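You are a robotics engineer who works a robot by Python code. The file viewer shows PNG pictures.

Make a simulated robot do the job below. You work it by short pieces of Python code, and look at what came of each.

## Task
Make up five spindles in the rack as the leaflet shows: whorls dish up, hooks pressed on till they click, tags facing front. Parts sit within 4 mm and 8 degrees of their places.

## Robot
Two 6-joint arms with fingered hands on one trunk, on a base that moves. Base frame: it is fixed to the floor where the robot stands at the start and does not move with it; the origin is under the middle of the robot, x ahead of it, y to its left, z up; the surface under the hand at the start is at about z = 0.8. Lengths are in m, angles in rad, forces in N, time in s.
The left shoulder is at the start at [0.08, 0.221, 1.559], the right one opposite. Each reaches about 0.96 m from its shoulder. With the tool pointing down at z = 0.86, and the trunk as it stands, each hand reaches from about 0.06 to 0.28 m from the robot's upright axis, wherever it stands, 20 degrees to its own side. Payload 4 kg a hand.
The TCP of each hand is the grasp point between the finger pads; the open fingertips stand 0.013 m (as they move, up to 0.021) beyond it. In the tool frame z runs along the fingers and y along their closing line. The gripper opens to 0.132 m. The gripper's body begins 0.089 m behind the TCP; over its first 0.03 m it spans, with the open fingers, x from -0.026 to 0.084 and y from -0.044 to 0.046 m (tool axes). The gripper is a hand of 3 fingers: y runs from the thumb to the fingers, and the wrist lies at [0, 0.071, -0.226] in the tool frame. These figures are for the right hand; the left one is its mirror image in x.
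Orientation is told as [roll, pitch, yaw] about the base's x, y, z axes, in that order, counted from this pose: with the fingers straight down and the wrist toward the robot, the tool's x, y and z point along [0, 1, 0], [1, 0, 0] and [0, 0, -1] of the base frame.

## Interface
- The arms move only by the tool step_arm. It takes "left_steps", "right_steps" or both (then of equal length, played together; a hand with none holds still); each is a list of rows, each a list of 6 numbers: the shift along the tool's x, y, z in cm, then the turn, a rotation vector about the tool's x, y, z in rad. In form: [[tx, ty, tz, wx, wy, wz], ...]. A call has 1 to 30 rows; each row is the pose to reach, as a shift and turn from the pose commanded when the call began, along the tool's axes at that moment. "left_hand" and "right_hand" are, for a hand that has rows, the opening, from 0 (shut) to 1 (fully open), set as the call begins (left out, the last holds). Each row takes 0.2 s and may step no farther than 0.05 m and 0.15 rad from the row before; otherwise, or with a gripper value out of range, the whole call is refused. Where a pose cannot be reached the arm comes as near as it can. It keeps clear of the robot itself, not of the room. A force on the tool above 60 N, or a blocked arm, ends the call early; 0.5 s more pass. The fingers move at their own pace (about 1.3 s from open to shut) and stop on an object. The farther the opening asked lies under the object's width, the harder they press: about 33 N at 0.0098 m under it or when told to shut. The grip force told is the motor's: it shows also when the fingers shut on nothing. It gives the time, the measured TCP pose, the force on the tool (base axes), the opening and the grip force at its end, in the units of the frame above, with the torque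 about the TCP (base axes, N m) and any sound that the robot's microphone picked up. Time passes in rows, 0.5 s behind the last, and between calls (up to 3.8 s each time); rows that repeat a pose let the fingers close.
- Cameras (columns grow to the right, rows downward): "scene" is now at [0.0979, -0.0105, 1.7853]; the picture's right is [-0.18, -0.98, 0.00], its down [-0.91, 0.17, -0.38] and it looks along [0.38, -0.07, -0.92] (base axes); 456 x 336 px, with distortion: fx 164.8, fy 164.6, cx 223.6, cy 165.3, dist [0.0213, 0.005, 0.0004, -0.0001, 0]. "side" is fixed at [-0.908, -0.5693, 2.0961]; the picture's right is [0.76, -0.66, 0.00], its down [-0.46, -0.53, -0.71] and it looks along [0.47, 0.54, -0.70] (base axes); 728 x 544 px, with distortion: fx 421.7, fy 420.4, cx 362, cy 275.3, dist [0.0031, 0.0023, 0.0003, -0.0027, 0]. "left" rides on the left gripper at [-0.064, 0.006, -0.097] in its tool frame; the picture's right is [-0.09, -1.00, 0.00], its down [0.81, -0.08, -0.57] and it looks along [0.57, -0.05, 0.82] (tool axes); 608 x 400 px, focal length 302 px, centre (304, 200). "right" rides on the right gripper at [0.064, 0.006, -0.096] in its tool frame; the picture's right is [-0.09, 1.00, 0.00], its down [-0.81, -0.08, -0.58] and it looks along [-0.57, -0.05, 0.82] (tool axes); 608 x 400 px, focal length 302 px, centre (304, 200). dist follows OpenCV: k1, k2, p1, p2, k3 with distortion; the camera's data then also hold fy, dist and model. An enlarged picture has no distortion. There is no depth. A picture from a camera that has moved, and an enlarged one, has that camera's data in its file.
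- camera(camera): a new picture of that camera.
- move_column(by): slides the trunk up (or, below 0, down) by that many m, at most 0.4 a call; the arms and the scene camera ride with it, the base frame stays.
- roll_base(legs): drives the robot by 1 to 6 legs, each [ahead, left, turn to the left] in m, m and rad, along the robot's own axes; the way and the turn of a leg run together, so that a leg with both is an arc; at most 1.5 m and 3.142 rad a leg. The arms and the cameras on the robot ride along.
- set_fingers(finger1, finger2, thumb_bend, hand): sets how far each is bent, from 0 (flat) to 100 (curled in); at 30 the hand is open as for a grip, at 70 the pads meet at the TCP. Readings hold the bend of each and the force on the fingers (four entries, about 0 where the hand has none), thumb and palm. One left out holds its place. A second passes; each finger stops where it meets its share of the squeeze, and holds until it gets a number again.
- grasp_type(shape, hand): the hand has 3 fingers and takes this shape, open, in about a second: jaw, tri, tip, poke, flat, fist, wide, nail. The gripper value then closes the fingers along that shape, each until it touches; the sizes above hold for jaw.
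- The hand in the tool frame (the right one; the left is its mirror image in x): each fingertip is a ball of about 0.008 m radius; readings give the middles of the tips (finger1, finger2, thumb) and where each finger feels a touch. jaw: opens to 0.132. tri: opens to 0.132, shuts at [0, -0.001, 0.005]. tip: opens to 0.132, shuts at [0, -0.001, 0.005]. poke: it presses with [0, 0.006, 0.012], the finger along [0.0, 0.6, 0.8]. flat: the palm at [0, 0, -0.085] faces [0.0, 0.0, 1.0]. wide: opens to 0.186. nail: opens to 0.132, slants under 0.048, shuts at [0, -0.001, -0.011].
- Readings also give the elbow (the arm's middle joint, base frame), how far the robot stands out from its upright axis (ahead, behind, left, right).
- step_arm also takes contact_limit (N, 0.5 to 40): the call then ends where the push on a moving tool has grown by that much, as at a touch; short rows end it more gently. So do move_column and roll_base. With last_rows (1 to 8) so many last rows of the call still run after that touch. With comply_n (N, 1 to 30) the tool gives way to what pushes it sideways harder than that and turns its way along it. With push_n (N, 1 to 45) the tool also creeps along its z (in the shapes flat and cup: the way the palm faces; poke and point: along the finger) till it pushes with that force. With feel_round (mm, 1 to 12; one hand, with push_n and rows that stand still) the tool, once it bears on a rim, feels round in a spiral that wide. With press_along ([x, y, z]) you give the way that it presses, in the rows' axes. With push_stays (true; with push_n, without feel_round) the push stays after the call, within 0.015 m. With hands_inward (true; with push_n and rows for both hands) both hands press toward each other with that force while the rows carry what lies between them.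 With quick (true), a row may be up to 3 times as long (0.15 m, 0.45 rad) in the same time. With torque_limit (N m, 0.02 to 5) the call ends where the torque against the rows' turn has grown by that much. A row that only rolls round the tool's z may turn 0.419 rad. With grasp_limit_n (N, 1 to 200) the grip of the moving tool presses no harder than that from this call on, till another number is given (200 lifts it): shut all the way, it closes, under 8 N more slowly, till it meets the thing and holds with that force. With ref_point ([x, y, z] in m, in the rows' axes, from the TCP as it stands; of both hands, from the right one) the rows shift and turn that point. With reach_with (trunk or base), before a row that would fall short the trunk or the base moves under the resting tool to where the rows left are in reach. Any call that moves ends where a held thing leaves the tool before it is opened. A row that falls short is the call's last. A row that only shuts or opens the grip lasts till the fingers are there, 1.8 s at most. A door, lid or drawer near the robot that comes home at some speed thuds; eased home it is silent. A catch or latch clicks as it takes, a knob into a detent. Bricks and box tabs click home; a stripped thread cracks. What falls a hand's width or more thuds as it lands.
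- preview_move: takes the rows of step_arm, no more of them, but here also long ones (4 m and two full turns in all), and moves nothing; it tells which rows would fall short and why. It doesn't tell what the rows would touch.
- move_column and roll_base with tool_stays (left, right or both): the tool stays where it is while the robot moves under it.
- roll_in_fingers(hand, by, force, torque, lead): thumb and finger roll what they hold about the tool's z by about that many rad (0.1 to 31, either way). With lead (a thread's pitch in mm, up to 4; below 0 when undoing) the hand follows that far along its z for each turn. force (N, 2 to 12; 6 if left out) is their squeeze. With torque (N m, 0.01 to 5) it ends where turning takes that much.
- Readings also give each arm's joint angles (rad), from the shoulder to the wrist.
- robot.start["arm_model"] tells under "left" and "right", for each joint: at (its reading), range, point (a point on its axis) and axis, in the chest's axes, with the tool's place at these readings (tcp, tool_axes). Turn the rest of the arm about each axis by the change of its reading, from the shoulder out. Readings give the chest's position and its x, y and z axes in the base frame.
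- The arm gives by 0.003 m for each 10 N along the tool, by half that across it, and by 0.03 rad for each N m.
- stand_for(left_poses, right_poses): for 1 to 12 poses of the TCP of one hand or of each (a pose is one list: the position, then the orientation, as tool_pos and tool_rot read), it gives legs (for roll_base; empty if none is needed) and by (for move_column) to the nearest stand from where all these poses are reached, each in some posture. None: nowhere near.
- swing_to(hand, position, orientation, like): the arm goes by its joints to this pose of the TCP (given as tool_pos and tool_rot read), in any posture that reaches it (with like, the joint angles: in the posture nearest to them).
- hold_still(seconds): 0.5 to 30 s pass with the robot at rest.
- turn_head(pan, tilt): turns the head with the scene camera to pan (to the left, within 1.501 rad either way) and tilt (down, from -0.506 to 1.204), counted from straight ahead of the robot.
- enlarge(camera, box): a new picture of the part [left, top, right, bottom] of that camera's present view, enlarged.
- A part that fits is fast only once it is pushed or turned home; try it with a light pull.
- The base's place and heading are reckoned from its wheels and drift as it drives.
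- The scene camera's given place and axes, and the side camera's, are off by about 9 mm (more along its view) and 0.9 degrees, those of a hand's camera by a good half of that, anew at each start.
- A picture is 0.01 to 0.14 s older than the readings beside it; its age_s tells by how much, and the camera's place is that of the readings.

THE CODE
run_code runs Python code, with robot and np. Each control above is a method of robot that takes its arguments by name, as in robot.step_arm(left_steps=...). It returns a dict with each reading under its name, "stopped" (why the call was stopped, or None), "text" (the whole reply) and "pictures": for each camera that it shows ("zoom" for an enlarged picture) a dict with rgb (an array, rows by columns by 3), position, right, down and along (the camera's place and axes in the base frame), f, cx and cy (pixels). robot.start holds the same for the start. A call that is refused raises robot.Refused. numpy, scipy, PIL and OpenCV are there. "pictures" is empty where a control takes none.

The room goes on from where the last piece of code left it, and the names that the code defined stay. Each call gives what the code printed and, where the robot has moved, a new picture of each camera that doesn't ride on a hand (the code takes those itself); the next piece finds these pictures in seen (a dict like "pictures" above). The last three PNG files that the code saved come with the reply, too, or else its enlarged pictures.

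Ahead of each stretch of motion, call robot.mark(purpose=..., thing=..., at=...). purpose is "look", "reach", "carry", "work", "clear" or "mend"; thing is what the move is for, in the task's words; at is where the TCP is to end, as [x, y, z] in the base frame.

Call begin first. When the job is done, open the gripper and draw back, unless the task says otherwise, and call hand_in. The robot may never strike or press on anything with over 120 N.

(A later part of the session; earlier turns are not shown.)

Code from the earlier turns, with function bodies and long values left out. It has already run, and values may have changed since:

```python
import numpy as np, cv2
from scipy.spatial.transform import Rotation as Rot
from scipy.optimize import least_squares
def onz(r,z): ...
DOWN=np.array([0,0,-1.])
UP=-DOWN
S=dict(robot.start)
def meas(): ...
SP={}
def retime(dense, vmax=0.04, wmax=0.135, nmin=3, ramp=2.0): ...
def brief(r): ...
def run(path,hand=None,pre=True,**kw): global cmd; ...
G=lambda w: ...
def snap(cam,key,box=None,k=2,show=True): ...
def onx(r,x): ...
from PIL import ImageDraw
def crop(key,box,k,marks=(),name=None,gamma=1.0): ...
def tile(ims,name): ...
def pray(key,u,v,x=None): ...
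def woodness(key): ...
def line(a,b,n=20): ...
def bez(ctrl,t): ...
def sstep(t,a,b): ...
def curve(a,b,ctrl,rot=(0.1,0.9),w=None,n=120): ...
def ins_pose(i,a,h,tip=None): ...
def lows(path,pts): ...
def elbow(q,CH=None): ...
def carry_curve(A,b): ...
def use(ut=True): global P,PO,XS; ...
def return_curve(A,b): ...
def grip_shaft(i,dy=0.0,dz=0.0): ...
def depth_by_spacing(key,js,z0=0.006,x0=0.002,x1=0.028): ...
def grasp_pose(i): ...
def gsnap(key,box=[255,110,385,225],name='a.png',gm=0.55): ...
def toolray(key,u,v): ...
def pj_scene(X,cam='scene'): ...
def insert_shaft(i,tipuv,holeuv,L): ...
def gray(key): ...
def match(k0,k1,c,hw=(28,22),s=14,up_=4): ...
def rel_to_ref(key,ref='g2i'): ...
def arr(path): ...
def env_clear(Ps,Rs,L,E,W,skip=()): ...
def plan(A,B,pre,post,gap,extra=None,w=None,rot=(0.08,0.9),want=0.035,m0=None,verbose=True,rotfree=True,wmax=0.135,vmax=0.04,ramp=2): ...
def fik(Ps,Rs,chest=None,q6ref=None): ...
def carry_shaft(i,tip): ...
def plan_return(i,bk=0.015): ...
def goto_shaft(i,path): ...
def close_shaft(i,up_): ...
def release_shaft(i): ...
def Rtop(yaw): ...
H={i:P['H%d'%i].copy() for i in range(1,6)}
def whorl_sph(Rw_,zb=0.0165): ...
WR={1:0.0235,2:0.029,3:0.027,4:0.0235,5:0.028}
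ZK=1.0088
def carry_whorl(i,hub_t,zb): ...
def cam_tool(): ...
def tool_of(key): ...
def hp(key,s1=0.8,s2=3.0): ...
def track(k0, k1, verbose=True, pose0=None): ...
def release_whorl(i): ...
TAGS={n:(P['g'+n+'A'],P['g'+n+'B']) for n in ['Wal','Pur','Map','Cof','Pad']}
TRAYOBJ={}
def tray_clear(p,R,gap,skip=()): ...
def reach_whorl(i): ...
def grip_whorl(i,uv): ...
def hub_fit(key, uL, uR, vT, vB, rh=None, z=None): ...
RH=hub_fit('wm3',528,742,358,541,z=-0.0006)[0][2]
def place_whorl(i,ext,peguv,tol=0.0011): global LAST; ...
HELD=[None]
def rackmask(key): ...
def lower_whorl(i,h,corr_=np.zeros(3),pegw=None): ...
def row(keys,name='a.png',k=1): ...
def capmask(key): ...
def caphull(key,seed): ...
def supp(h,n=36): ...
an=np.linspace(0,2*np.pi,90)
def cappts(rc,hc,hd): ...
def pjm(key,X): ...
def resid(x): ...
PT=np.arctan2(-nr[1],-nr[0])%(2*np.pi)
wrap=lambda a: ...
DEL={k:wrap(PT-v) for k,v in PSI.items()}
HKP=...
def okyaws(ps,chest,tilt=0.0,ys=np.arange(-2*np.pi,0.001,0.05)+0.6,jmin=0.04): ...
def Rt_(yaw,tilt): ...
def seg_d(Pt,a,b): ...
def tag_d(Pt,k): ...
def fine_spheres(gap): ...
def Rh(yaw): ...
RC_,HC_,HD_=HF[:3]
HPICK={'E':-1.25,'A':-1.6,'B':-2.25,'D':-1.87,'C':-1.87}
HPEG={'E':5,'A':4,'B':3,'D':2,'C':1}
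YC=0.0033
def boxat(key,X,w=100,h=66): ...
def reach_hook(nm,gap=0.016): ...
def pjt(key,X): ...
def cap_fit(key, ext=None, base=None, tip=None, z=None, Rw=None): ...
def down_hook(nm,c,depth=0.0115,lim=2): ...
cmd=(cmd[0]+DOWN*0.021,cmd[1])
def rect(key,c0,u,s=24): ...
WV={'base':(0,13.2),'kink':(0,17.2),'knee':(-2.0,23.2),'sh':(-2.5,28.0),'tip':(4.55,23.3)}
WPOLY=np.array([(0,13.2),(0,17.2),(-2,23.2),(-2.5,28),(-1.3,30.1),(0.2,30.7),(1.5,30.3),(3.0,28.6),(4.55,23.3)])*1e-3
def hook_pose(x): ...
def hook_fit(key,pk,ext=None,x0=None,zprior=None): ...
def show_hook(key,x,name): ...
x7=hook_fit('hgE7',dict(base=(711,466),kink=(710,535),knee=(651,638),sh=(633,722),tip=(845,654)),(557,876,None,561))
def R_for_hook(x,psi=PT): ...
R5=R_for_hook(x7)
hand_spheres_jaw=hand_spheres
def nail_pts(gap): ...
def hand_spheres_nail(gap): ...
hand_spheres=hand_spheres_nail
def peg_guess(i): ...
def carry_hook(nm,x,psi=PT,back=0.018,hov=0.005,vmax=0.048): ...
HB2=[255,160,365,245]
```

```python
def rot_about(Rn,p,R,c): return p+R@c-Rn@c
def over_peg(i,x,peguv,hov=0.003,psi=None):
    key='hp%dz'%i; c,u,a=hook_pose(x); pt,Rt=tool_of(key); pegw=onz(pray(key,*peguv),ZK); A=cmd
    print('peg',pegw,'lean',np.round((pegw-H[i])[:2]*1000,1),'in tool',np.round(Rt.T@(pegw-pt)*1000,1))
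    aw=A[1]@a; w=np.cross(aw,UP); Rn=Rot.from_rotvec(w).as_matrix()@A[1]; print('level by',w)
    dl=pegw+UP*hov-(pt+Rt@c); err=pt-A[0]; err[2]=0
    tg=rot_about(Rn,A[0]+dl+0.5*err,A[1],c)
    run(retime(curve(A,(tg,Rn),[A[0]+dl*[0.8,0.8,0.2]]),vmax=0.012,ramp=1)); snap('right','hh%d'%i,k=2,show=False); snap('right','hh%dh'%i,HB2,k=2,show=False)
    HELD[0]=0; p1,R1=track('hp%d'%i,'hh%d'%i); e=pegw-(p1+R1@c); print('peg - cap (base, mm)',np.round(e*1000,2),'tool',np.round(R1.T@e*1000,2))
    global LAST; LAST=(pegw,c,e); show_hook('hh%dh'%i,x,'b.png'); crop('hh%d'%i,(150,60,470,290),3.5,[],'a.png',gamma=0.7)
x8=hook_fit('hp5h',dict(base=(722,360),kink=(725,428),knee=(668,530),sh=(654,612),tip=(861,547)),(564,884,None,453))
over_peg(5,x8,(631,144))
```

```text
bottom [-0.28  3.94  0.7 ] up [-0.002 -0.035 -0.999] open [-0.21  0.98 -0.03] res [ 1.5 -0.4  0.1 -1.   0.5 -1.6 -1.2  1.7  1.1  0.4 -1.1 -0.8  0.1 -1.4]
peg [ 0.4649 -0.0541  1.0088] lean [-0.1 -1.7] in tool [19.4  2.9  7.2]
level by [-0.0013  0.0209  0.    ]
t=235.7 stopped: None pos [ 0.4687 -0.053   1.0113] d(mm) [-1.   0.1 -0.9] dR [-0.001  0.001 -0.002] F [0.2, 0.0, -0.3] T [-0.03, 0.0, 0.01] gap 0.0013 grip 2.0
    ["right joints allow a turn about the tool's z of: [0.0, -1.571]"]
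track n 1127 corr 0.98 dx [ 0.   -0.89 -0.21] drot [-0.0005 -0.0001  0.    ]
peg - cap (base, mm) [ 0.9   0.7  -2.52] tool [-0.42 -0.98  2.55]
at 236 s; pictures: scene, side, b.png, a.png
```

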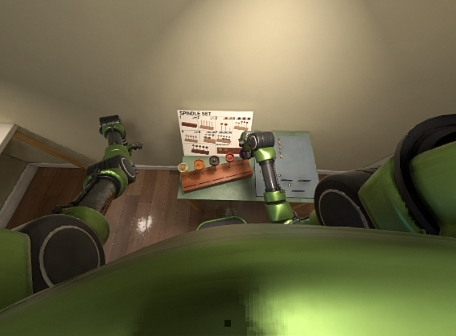

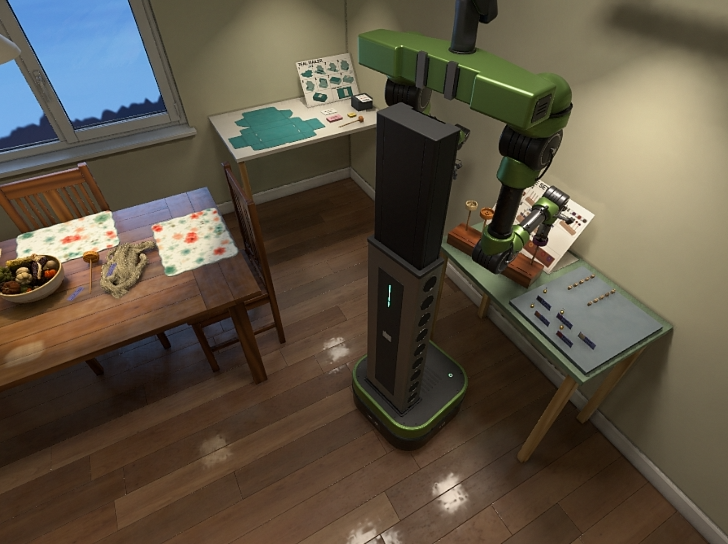

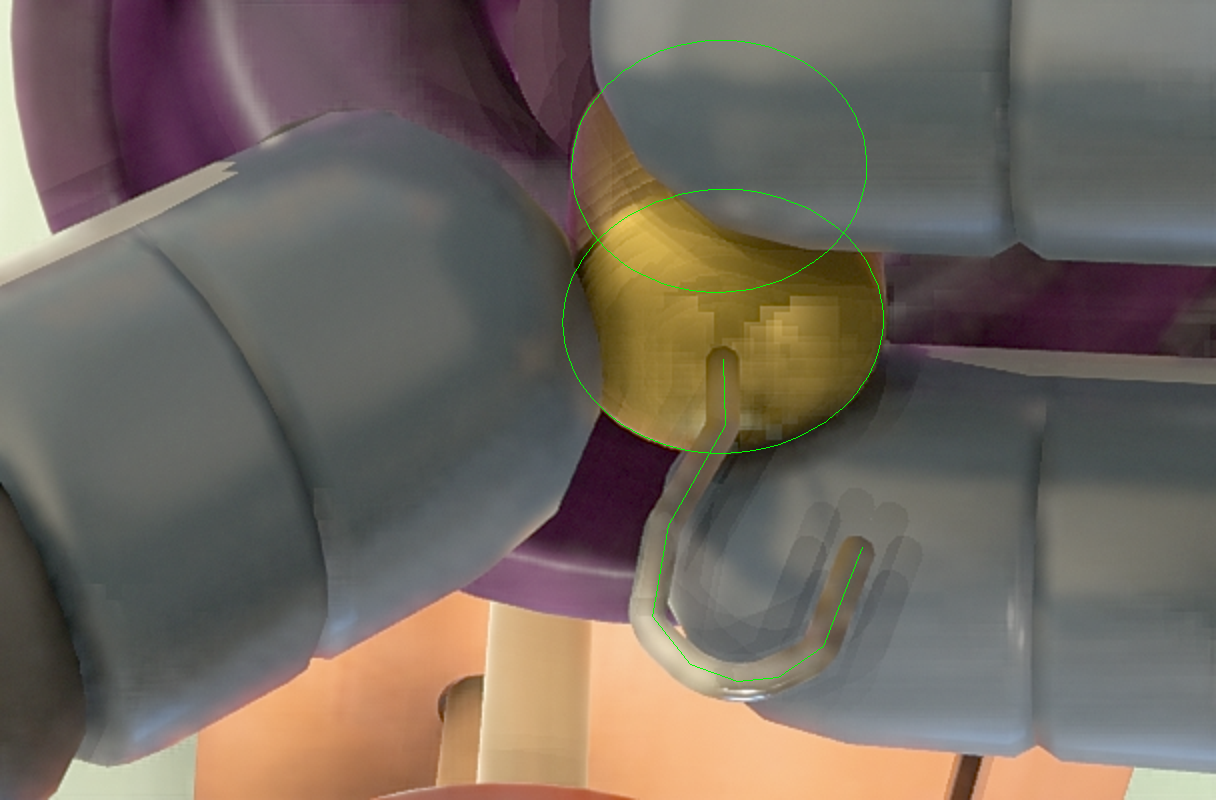

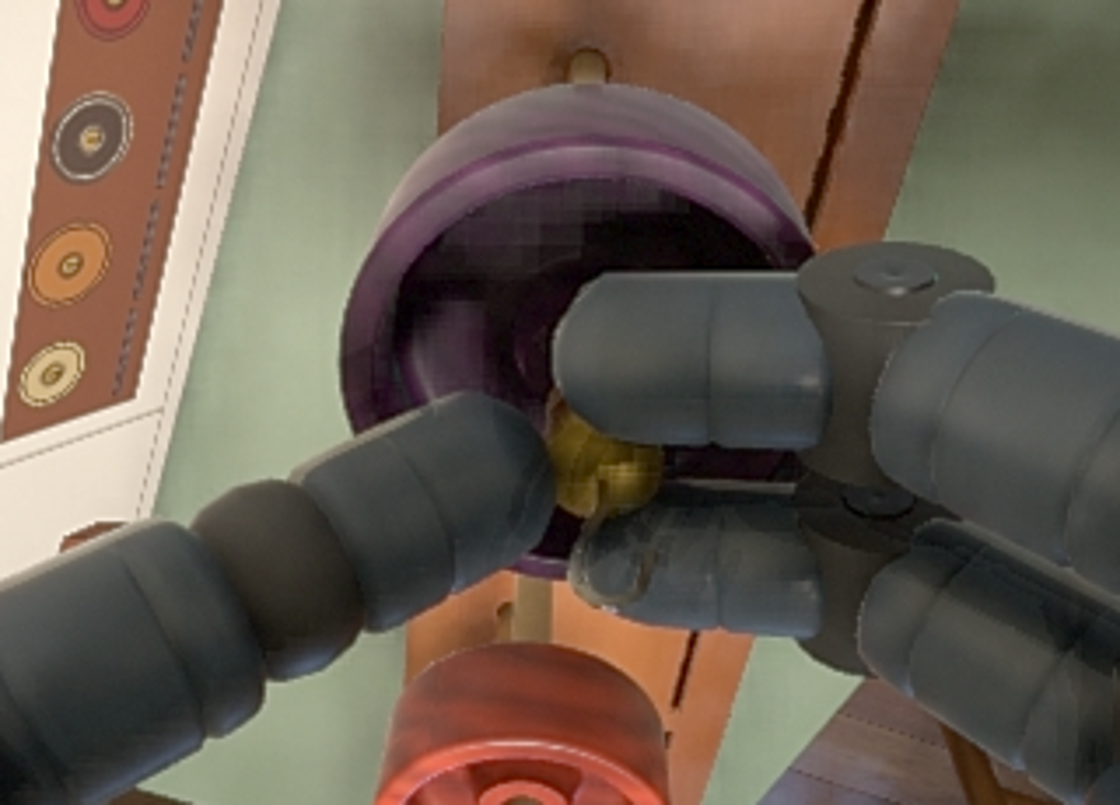

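```python
def lower_hook(i,e,lim=2,extra=0.0):
    A=cmd; h=-e[2]; corr_=np.array([e[0],e[1],0]); path=[]
    for dz,g in ((0.0003,0.9),(0.001,1),(h,1),(h+0.0015,1),(h+0.003,1),(h+0.005,1),(h+0.007,1),(h+0.0085+extra,1)):
        path.append((A[0]+corr_*g+DOWN*dz,A[1]))
    r=run(path,contact_limit=lim); print('went',A[0][2]-cmd[0][2],'top at',h,S['right_finger forces'],r.get('right_touch'),[l for l in r['text'].split('\n') if 'sound' in l or 'click' in l])
    snap('right','hl%d'%i,k=2,show=False); snap('right','hl%dh'%i,HB2,k=2,show=False); return r
pegw,c_,e=LAST
r=lower_hook(5,e)
show_hook('hl5h',x8,'b.png'); crop('hl5',(150,60,470,290),3.5,[],'a.png',gamma=0.7)
p1,R1=track('hp5','hl5'); print('peg in tool',np.round(R1.T@(pegw-p1)*1000,2))
```

```text
t=237.8 stopped: None pos [ 0.4702 -0.0536  1.0024] d(mm) [-0.4 -1.2  1.2] dR [-0.003  0.    -0.002] F [0.2, -0.1, -0.5] T [0.02, -0.02, 0.0] gap 0.0013 grip 2.7
    ["right joints allow a turn about the tool's z of: [0.0, -1.571]"]
went 0.011015616237456172 top at 0.0025156162374562197 [1.0, 1.0, 0.1, 0.1, 1.1, 0.1] [[0.0055, 0.0059, -0.0113], [-0.0045, 0.0063, -0.0115], [-0.0003, -0.0015, -0.0113]] []
track n 1128 corr 0.98 dx [-0.83 -1.24 -0.  ] drot [-0.0007  0.0004 -0.0001]
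peg in tool [-0.11  3.97 -7.73]
at 238 s; pictures: scene, side, b.png, a.png
```

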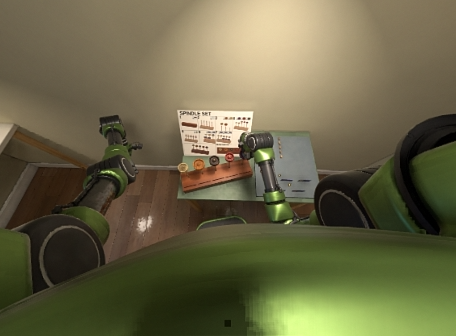

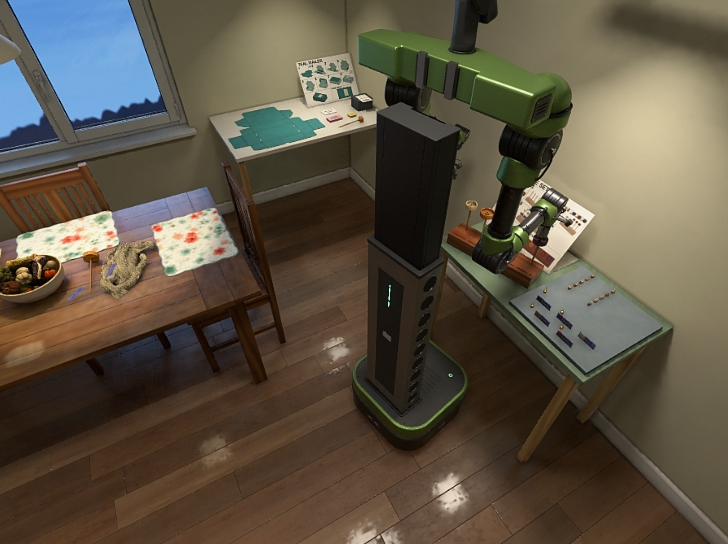

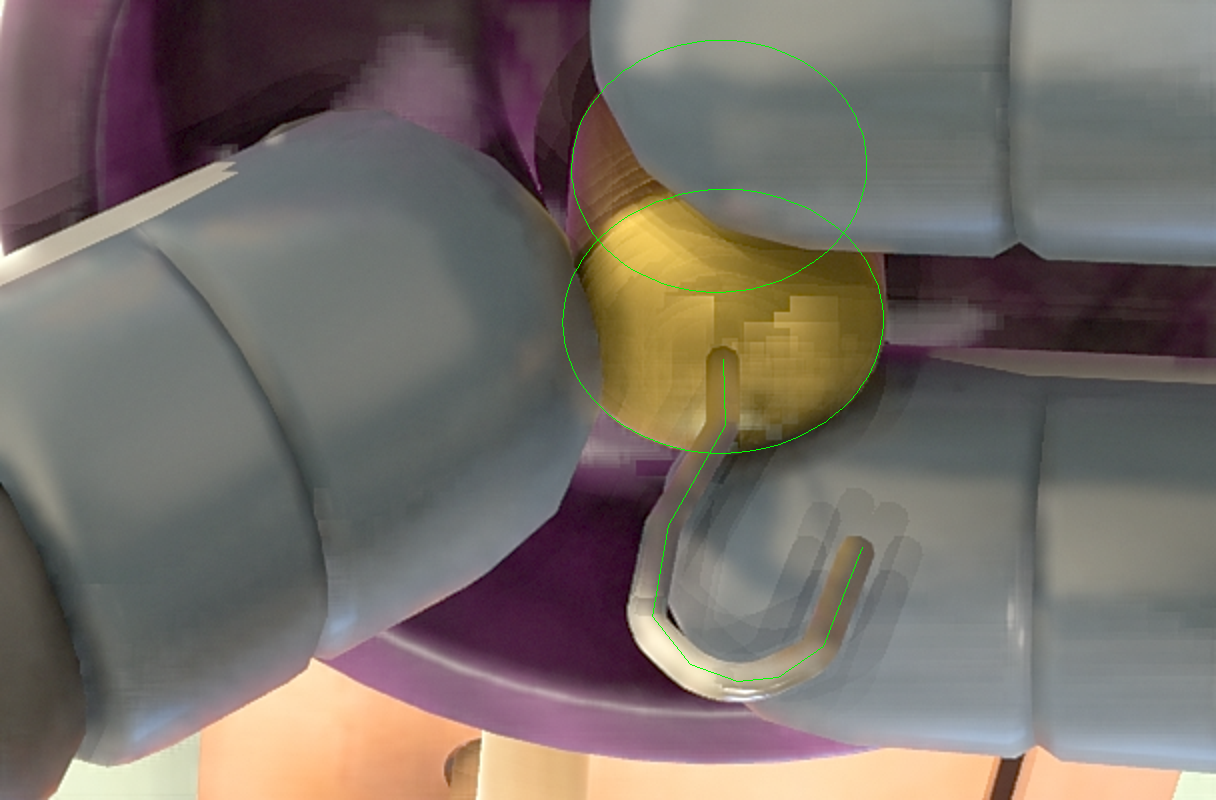

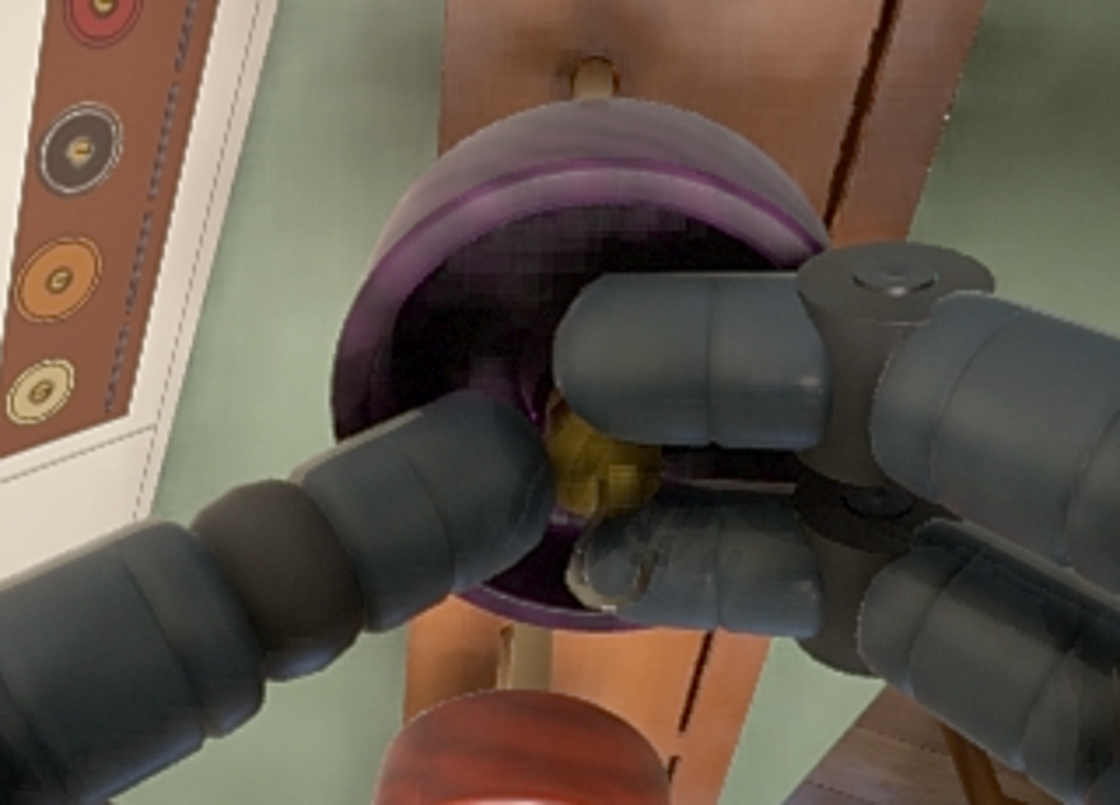

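```python
robot.mark(purpose='work',thing='hook',at=list(map(float,cmd[0]+DOWN*0.002)))
A=cmd
r=run([(A[0]+DOWN*z,A[1]) for z in (0.0004,0.001,0.002,0.003,0.004,0.005)],contact_limit=8,grasp_limit_n=5)
print('went',A[0][2]-cmd[0][2],S['right_finger forces'],r.get('right_touch'),S['right_fingertips']); print([l for l in r['text'].split('\n') if not l.startswith(('left','right_','chest','trunk','robot','stands','head'))])
snap('right','hk5',k=2,show=False); snap('right','hk5h',HB2,k=2,show=False); show_hook('hk5h',x8,'b.png')
p1,R1=track('hp5','hk5'); print('peg in tool',np.round(R1.T@(pegw-p1)*1000,2))
```

```text
t=239.3 stopped: None pos [ 0.4709 -0.0534  1.0003] d(mm) [ 0.3 -1.   4.1] dR [-0.003  0.    -0.002] F [-0.1, -0.3, 8.3] T [-0.04, 0.16, 0.04] gap 0.0 grip 5.0
    ["right joints allow a turn about the tool's z of: [0.0, -1.571]", 'heard: snap']
went 0.0050000000000000044 [5.8, 6.1, 0.1, 0.0, 4.1, 0.1] [[0.0116, 0.0278, -0.0071], [-0.0063, 0.0072, -0.0108], [-0.0005, -0.0004, -0.0104]] [[0.0125, 0.0074, -0.0107], [-0.0116, 0.009, -0.0106], [0.0006, -0.0082, -0.0123]]
['clock: 239.3', "right joints allow a turn about the tool's z of: [0.0, -1.571]", 'heard: snap']
track n 1128 corr 0.98 dx [-0.76 -0.19  0.21] drot [-0.0001  0.0004  0.0001]
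peg in tool [-0.02  4.38 -8.57]
at 239 s; pictures: scene, side, b.png
```

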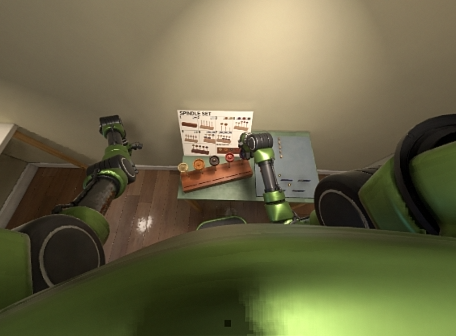

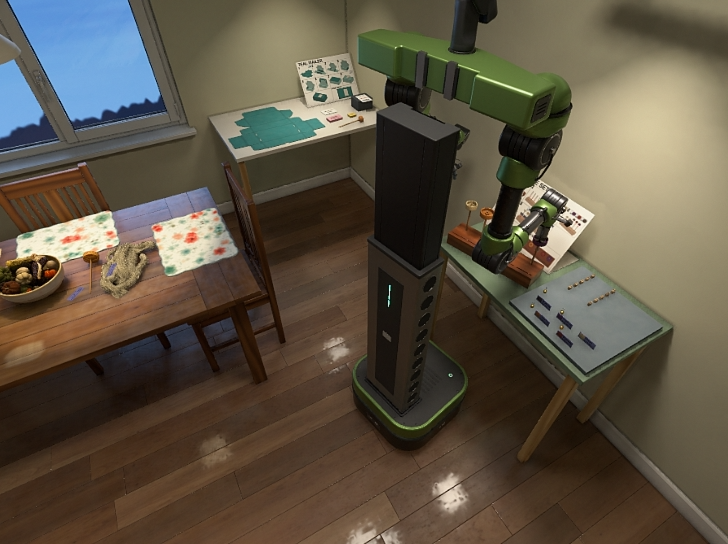

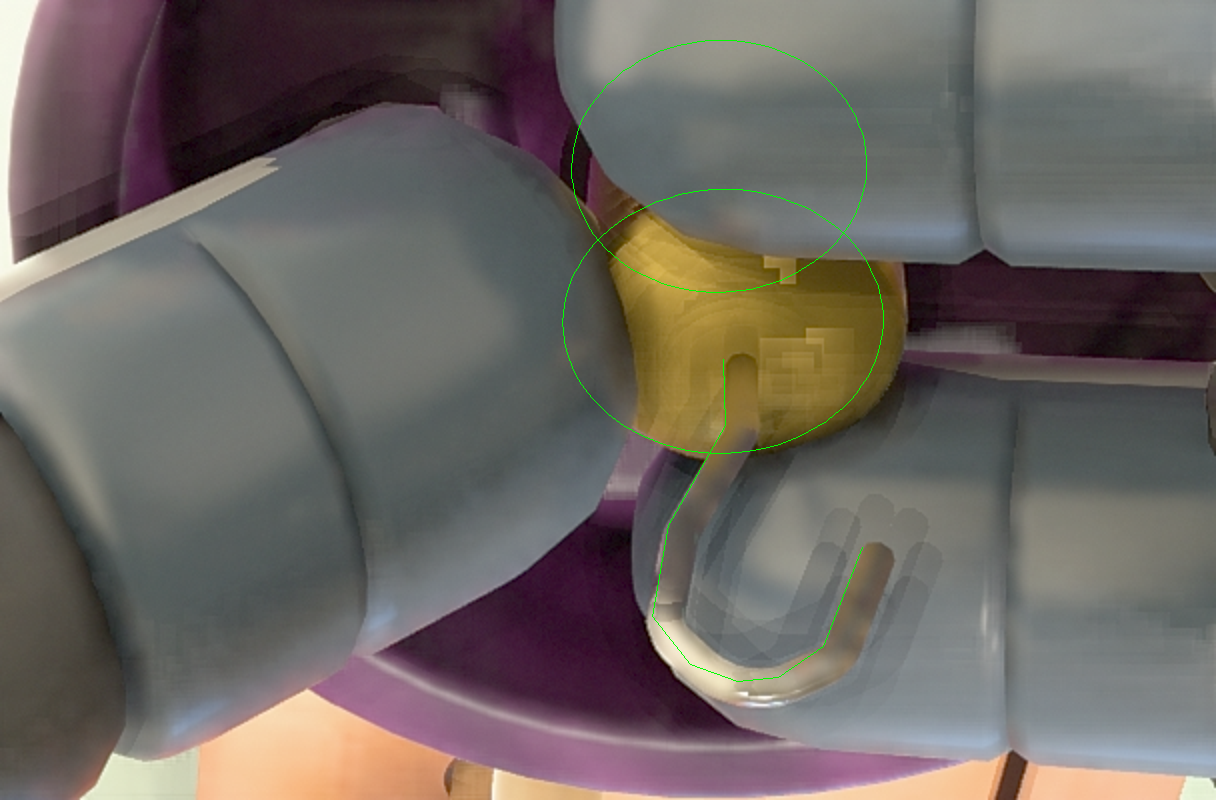

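```python
A=cmd
r=run([(A[0]+UP*z,A[1]) for z in (0.002,0.005,0.0075,0.0085)],grasp_limit_n=3.5)
print(S['right_finger forces'],r.get('right_touch'))
snap('right','hu5',k=2,show=False); snap('right','hu5h',HB2,k=2,show=False)
p1,R1=track('hp5','hu5'); print('old peg place in tool',np.round(R1.T@(pegw-p1)*1000,2))
tile([crop('hk5',(200,60,420,260),3,gamma=0.7),crop('hu5',(200,60,420,260),3,gamma=0.7)],'a.png')
```

```text
t=240.5 stopped: None pos [ 0.4688 -0.0517  1.0052] d(mm) [-1.8  0.7  0.5] dR [-0.004  0.002 -0.002] F [-0.2, -0.5, -0.6] T [0.0, 0.01, -0.03] gap 0.0 grip 3.5
    ["right joints allow a turn about the tool's z of: [0.0, -1.571]"]
[2.4, 3.1, 0.1, 0.0, 2.1, 0.1] [[0.006, 0.0058, -0.0101], [-0.006, 0.0057, -0.0108], [0.0002, -0.0015, -0.0107]]
track n 1113 corr 0.97 dx [-0.8  -1.54 -0.01] drot [-0.0007  0.0004  0.    ]
old peg place in tool [ 0.1   3.99 -4.69]
at 240 s; pictures: scene, side, a.png
```

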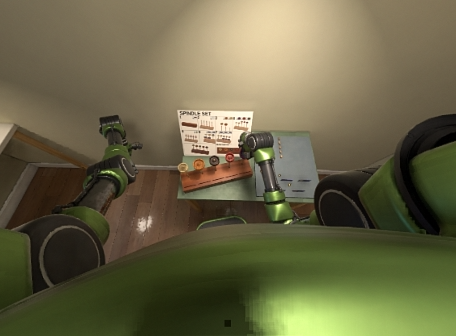

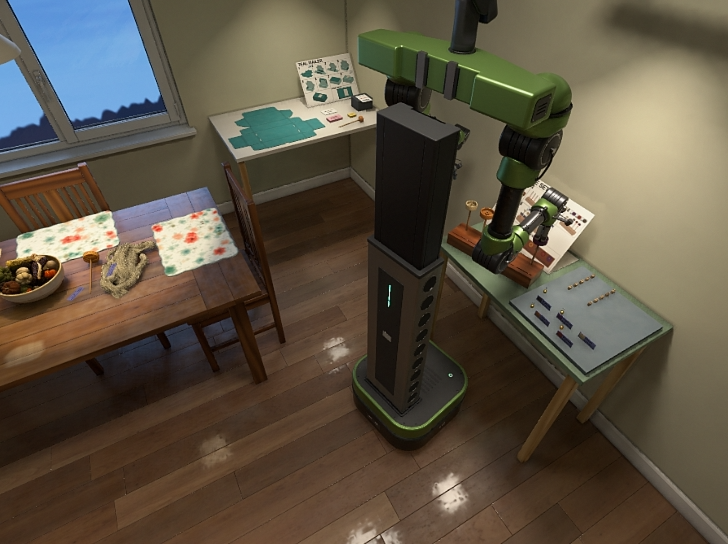

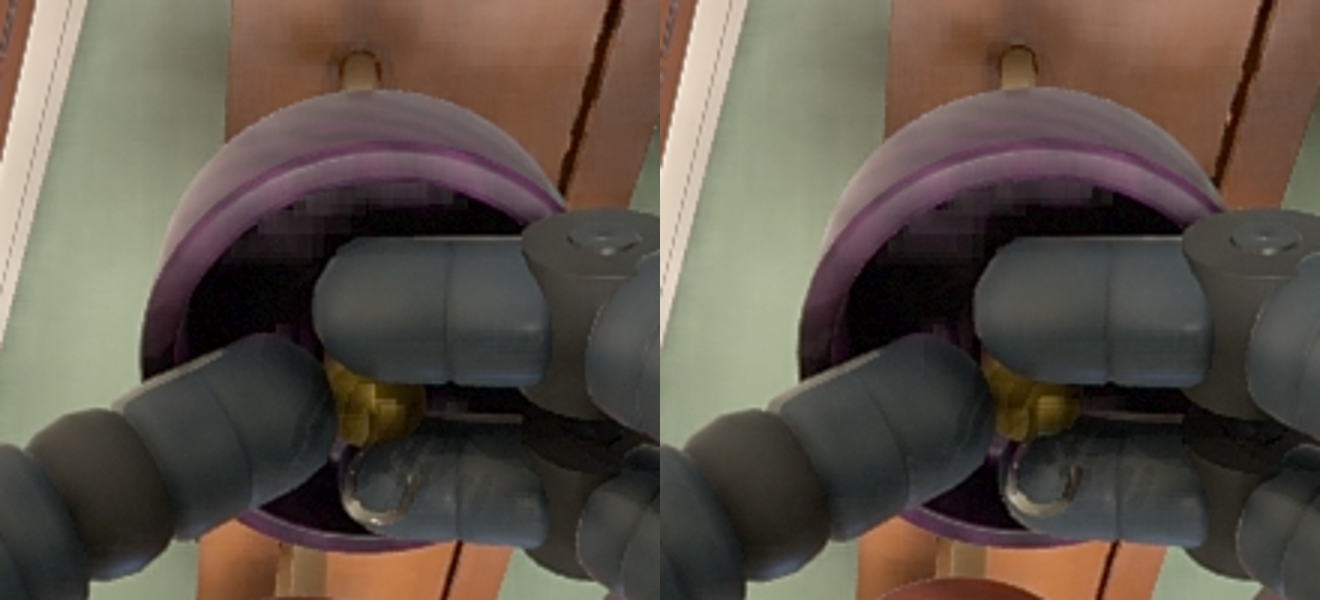

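```python
def fine_nail(gap):
    L=[]; rs=[0.0083,0.0095,0.0115]
    for pts in nail_pts(gap):
        for k in range(2):
            for t in np.linspace(0,1,9): L.append((*(pts[k]*(1-t)+pts[k+1]*t),rs[k]*(1-t)+rs[k+1]*t if k==0 else (0.0095 if t<0.7 else 0.0115)))
    return np.array(L)
def tagclear(nm,y,tilt=0.0,gap=0.010,pos=None,L=None,zc=-0.0003):
    R=Rt_(y,tilt); p=(HKP[nm] if pos is None else pos)-Rtop(y)[:,1]*0.003+UP*zc; L=fine_nail(gap) if L is None else L; Pt=p+L[:,:3]@R.T
    c={k:(tag_d(Pt,k)-L[:,3]).min() for k in TAGS}; k=min(c,key=c.get); return k,c[k],p,R
ch=np.array(S['chest position'])
for nm in 'ABCD':
    o=[]
    for y in np.arange(1.0,-5.3,-0.1):
        k,c,p,R=tagclear(nm,y); Q,E_,W_,eb,jm=fik(np.array([p,p+UP*0.03]),np.array([R,R]))
        if c>-0.002: o.append('%.1f:%s%.1f%s'%(y,k[0:2],c*1000,'' if jm.min()>0.03 and eb.min()>0 else 'x'))
    print(nm,'delta %.2f'%DEL[nm],' '.join(o))
for i in range(1,5): print(i,[okyaws(np.array([[H[i][0],H[i][1],z] for z in (1.0,1.02)]),ch+UP*dz,tilt=t,jmin=0.03) for t in (0,-0.06) for dz in (0,0.026)])
```

```text
A delta -0.66 1.0:Wa27.0 0.9:Wa22.5 0.8:Wa18.4 0.7:Wa14.6 0.6:Wa11.3 0.5:Wa8.5 0.4:Wa6.3 0.3:Wa4.6 0.2:Wa3.5 0.1:Wa2.8x 0.0:Wa2.4x -0.1:Wa2.9x -0.2:Wa5.0x -0.3:Wa8.3x -0.4:Wa12.4x -0.5:Wa16.8x -0.6:Wa21.0x -0.7:Wa25.2 -0.8:Wa29.1 -0.9:Wa32.9 -1.0:Wa36.3 -1.1:Wa39.5 -1.2:Wa41.7 -1.3:Wa40.2 -1.4:Wa38.8 -1.5:Wa37.4 -1.6:Wa36.2 -1.7:Wa35.0 -1.8:Wa32.2 -1.9:Wa28.3 -2.0:Wa24.7 -2.1:Wa21.2 -2.2:Wa18.1 -2.3:Wa15.3 -2.4:Wa12.8 -2.5:Wa10.7 -2.6:Wa9.0 -2.7:Wa7.6 -2.8:Wa6.6 -2.9:Wa6.2 -3.0:Wa7.0 -3.1:Wa9.0 -3.2:Wa8.4 -3.3:Wa7.2 -3.4:Wa6.3x -3.5:Wa6.4 -3.6:Wa7.7 -3.7:Wa10.0 -3.8:Wa13.1 -3.9:Wa16.2 -4.0:Wa19.5 -4.1:Wa22.9 -4.2:Wa26.0 -4.3:Wa28.9 -4.4:Wa31.4 -4.5:Wa33.3 -4.6:Wa34.7 -4.7:Wa35.8 -4.8:Wa37.1 -4.9:Wa38.4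 -5.0:Wa39.9 -5.1:Wa35.8 -5.2:Wa30.9
B delta 1.08 0.6:Co0.4 0.5:Wa3.0 0.4:Wa1.8 0.3:Wa0.9 0.2:Wa0.4 0.1:Wa0.3x 0.0:Wa0.4x -0.1:Wa0.9x -0.2:Wa1.7x -0.3:Wa1.1x -0.4:Wa0.5x -0.5:Wa0.3x -0.6:Wa0.4x -0.7:Wa0.8x -0.8:Wa1.6x -0.9:Wa2.7x -1.0:Wa4.1 -1.1:Wa6.0 -1.2:Wa7.9 -1.3:Co7.8 -1.4:Co5.4 -1.5:Co2.7 -1.6:Co-0.3 -2.2:Co0.2 -2.3:Co-0.9 -2.9:Co-0.0 -3.0:Wa-0.9 -3.1:Wa-1.9 -3.6:Wa-2.0x -3.7:Wa-1.0x -3.8:Wa0.2x -3.9:Wa1.6x -4.0:Wa3.1 -4.1:Wa4.7 -4.2:Wa7.0 -4.3:Wa10.0 -4.4:Wa13.6 -4.5:Wa17.6 -4.6:Co16.1 -4.7:Co13.2 -4.8:Co10.1 -4.9:Co6.7 -5.0:Co3.1 -5.1:Co-0.8
C delta 1.52 1.0:Pu4.4 0.9:Pu0.8 -0.4:Pu0.2x -0.5:Pu3.0x -0.6:Pu5.6x -0.7:Wa2.3x -0.8:Wa-1.5x -1.3:Wa0.1 -1.4:Wa3.6 -1.5:Wa7.5 -1.6:Pu9.7 -1.7:Pu8.5 -1.8:Pu6.0 -1.9:Pu2.7 -2.0:Pu-0.5 -4.1:Wa1.0 -4.2:Wa1.4 -4.7:Wa-0.6 -4.8:Wa2.6 -4.9:Wa5.9 -5.0:Wa9.0 -5.1:Pu11.7 -5.2:Pu7.7
D delta 0.96 -1.5:Pu-0.2 -1.6:Pu2.8 -1.7:Pu5.6 -1.8:Pu8.1 -1.9:Pa8.8 -2.0:Pa5.5 -2.1:Pa2.5 -2.2:Pa-0.4 -4.5:Co-0.7 -4.6:Co2.1 -4.7:Co5.2 -4.8:Co8.4 -4.9:Pu8.3 -5.0:Pu5.1 -5.1:Pu1.8 -5.2:Pu-1.3
1 [[(-4.28, -2.53), (-2.18, -0.48)], [(-4.38, -2.53), (-2.23, -0.33)], [(-4.28, -2.53), (-2.18, -0.43)], [(-4.43, -2.53), (-2.18, -0.28)]]
2 [[(-4.28, -2.68), (-2.33, -0.73)], [(-4.38, -2.63), (-2.33, -0.58)], [(-4.33, -2.68), (-2.33, -0.68)], [(-4.43, -2.68), (-2.33, -0.58)]]
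3 [[(-4.38, -2.83), (-2.48, -0.93)], [(-4.48, -2.83), (-2.53, -0.83)], [(-4.38, -2.83), (-2.48, -0.93)], [(-4.53, -2.83), (-2.48, -0.83)]]
4 [[(-4.53, -3.03), (-2.68, -1.18)], [(-4.63, -3.03), (-2.68, -1.08)], [(-4.58, -3.03), (-2.68, -1.13)], [(-4.68, -3.03), (-2.68, -1.03)]]
at 240 s; pictures: none, as the robot has not moved
```

```python
def release_hook(i,down):
    A=cmd
    run([(A[0]+DOWN*down*f,A[1]) for f in (0.6,1)])
    A=cmd; e=A[0]+UP*0.04
    robot.mark(purpose='clear',thing='hook',at=list(map(float,e)))
    r=run([(A[0]+UP*z,A[1]) for z in (0.001,0.005,0.014,0.028,0.04)],hand=G(0.012)); SP[i]=(1.033,WR[i]); return r
release_hook(5,0.0018)
snap('right','hr5',k=2,show=False); snap('right','hr5z',boxat('hr5',H[5]*[1,1,0]+UP*1.005,200,132),k=2,show=False); crop('hr5z',(0,0,608,400),2,[],'a.png',gamma=0.7)
cs=pj_scene(H[5]*[1,1,0]+UP*1.01,'side'); snap('side','hr5s',[cs[0]-16,cs[1]-12,cs[0]+16,cs[1]+12],k=1,show=False); crop('hr5s',(0,0,728,544),1.3,[],'b.png',gamma=0.7)
```

```text
t=241.1 stopped: None pos [ 0.4695 -0.0535  1.003 ] d(mm) [-1.1 -1.1  0.1] dR [-0.004  0.002 -0.002] F [-0.7, 0.0, -1.1] T [0.01, 0.01, 0.01] gap 0.0 grip 3.0
    ["right joints allow a turn about the tool's z of: [0.0, -1.571]"]
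t=242.6 stopped: None pos [ 0.4695 -0.0519  1.042 ] d(mm) [-1.1  0.5 -0.9] dR [-0.003  0.    -0.002] F [-0.6, 0.2, 0.4] T [0.0, 0.0, 0.02] gap 0.0124 grip 0.0
    ["right joints allow a turn about the tool's z of: [0.0, -1.396]"]
at 243 s; pictures: scene, side, a.png, b.png
```

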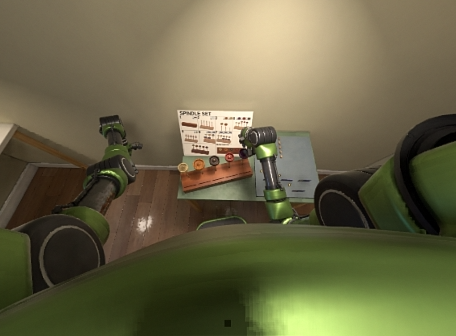

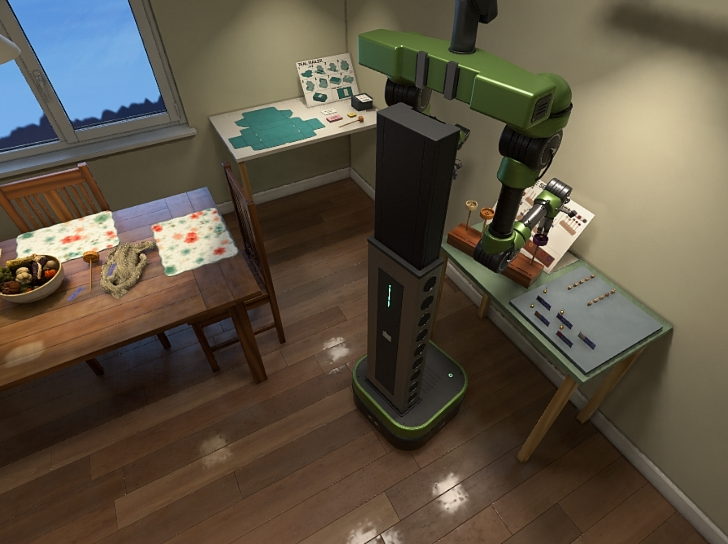

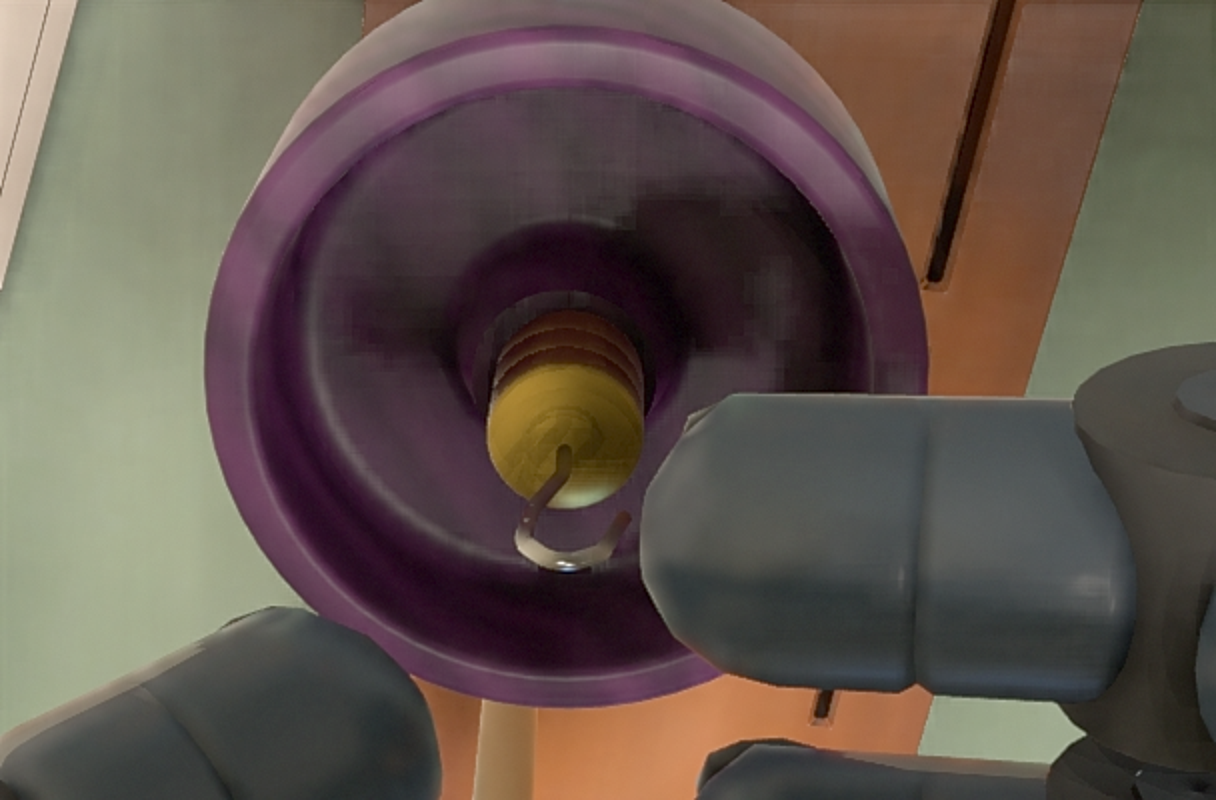

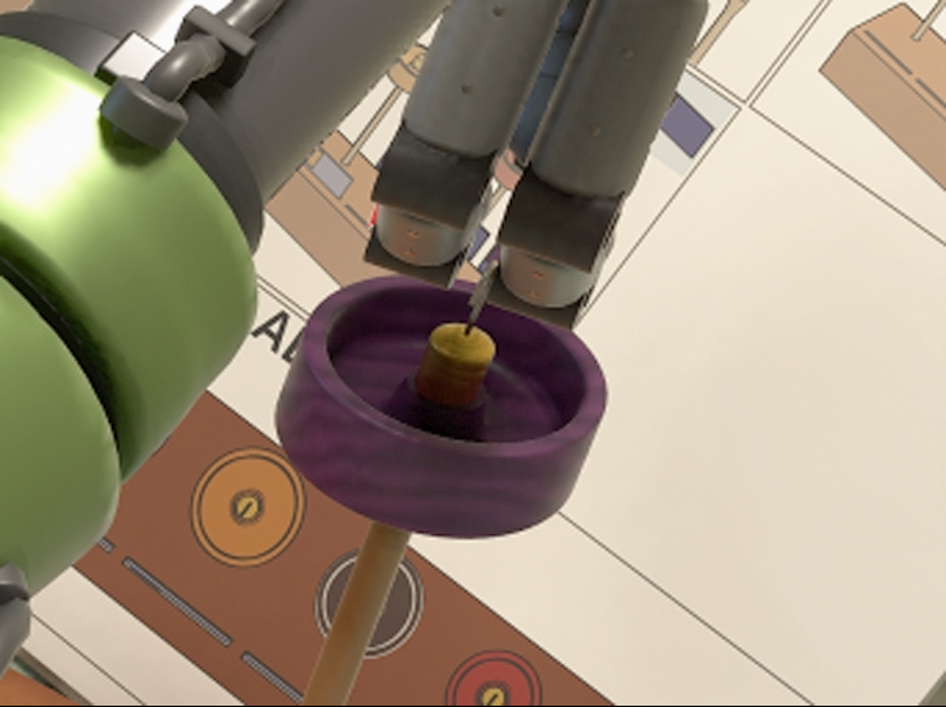

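```python
def rimfit(key,hub,inner,outer):
    h,e=hub_fit(key,*hub,rh=RH); a=np.linspace(0,2*np.pi,360); out=[]
    for ex in (inner,outer):
        def res(x):
            uv=pjt(key,np.stack([h[0]+x[0]*np.cos(a),h[1]+x[0]*np.sin(a),x[1]+0*a],1)); m=[uv[:,0].min(),uv[:,0].max(),uv[:,1].min(),uv[:,1].max()]
            return [m[j]-ex[j] for j in range(4) if ex[j] is not None]
        s=least_squares(res,[0.02,0],x_scale=1e-3); out.append((np.round(s.x[0]*1000,1),np.round((h[2]-s.x[1])*1000,1),np.round(s.fun,1)))
    print(key,np.round(h*1000,1),out)
rimfit('wg4',(514,702,367,528),(352,880,243,690),(300,920,None,716))
rimfit('wg5',(518,707,353,514),(290,943,165,718),(244,986,None,743))
c,ps,e=cap_fit('hr5z',(487,644,308,508),(565,452),(623,518)); print(c,ps,e, cmd[0]+c, meas()[0]+c)
tile([crop('wg2',(0,0,608,400),1.4,gamma=0.6),crop('wd1',(0,0,608,400),1.4,gamma=0.6)],'a.png')
```

```text
wg4 [-0.3  0.2 -0.5] [(np.float64(20.1), np.float64(5.8), array([-6.6, -5.3,  0.9, -0.5])), (np.float64(23.6), np.float64(5.3), array([ 0.,  0., -0.]))]
wg5 [0.5 0.6 0.1] [(np.float64(24.7), np.float64(6.1), array([-0.9, -1.8, -0.4,  0.7])), (np.float64(28.1), np.float64(5.5), array([ 0.2,  0.2, -0. ]))]
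[-0.0007  0.0002 -0.0424] 3.2347070687790342 [-0.6 -2.1  1.1 -0.3 -1.2 -1.3  3.7  0.5] [ 0.4699 -0.0521  1.0005] [ 0.4688 -0.0517  0.9996]
at 243 s; pictures: a.png
```

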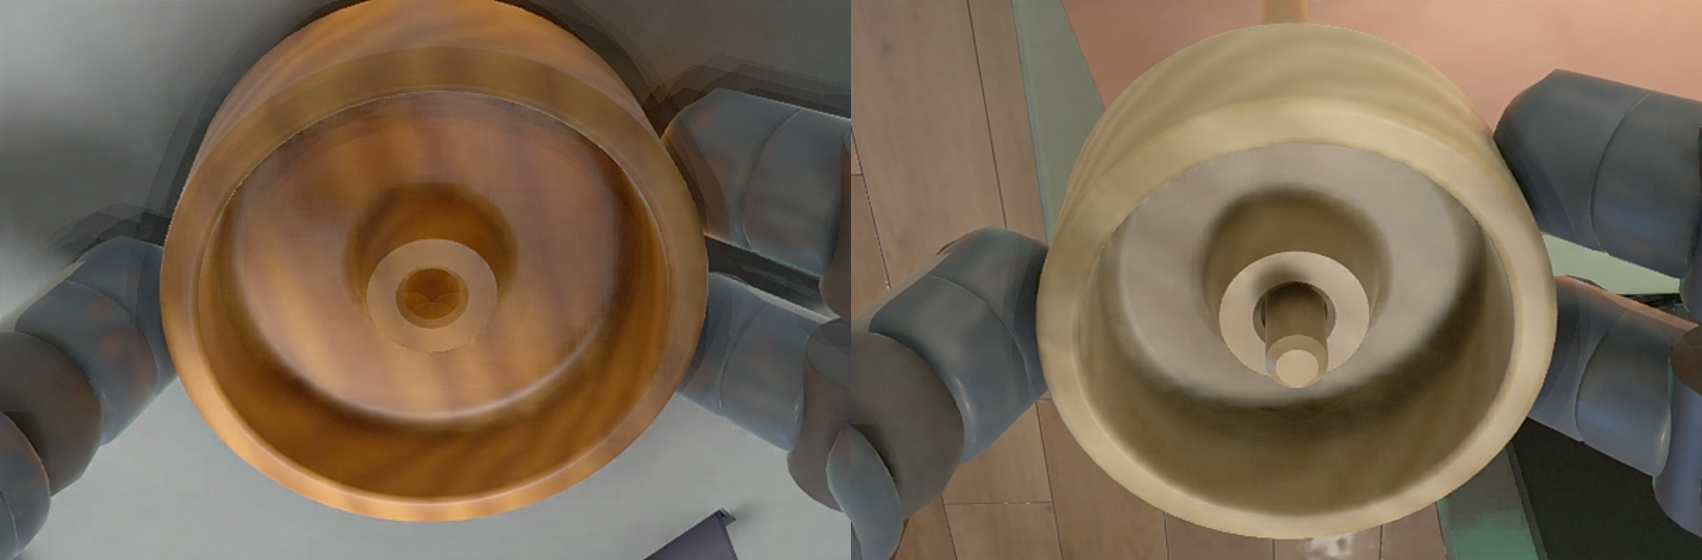

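```python
TILT=-0.04
HPICK.update({'A':-1.65,'D':-1.87,'B':1.78,'C':1.23}); HPEG={'E':5,'A':4,'D':2,'B':3,'C':1}
def reach_hook(nm,gap=0.014,w=None,up0=0.015):
    A=cmd; y=HPICK[nm]; V=Rtop(y); R=Rh(y); gp=HKP[nm]+UP*0.0-V[:,1]*YC; b0=(gp+UP*0.036,R)
    path=plan(A,b0,[A[0]+UP*up0],[b0[0]+UP*0.07],gap,rot=(0.05,0.9),want=0.04,vmax=0.045,w=w,wmax=0.145)
    robot.mark(purpose='reach',thing='hook',at=list(map(float,gp)))
    run(path,hand=G(gap),grasp_limit_n=10); key='ha'+nm; snap('right',key,k=2,show=False)
    snap('right',key+'z',boxat(key,HKP[nm]+UP*0.014,110,72),k=2,show=False)
    crop(key,(0,0,608,400),2,[],key+'.png',gamma=0.7); crop(key+'z',(0,0,608,400),2,[],key+'z.png',gamma=0.7)
    try:
        hu=caphull(key+'z',np.array([304,180]))*2; print('ext',hu[:,0].min(),hu[:,0].max(),hu[:,1].min(),hu[:,1].max())
    except Exception as ex: print(ex)
YC=0.003
reach_hook('A',gap=0.018)
```

```text
rows 13 elbow 0.071 jm 0.16 dq 0.22 qend [ 0.41 -0.02 -0.    1.4   0.61 -1.61  1.19] {'rack': 0.048, 'trayparts': 0.038, 'sp5': 0.025}
t=245.5 stopped: None pos [ 0.412  -0.1631  0.8521] d(mm) [-0.4 -0.4  0.2] dR [-0.005  0.003  0.003] F [0.6, -0.6, 0.1] T [-0.01, -0.01, 0.03] gap 0.0178 grip 0.0
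    ["right joints allow a turn about the tool's z of: [1.571, -1.047]"]
ext 437.0 741.0 149.0 517.0
at 246 s; pictures: scene, side, haA.png, haAz.png
```

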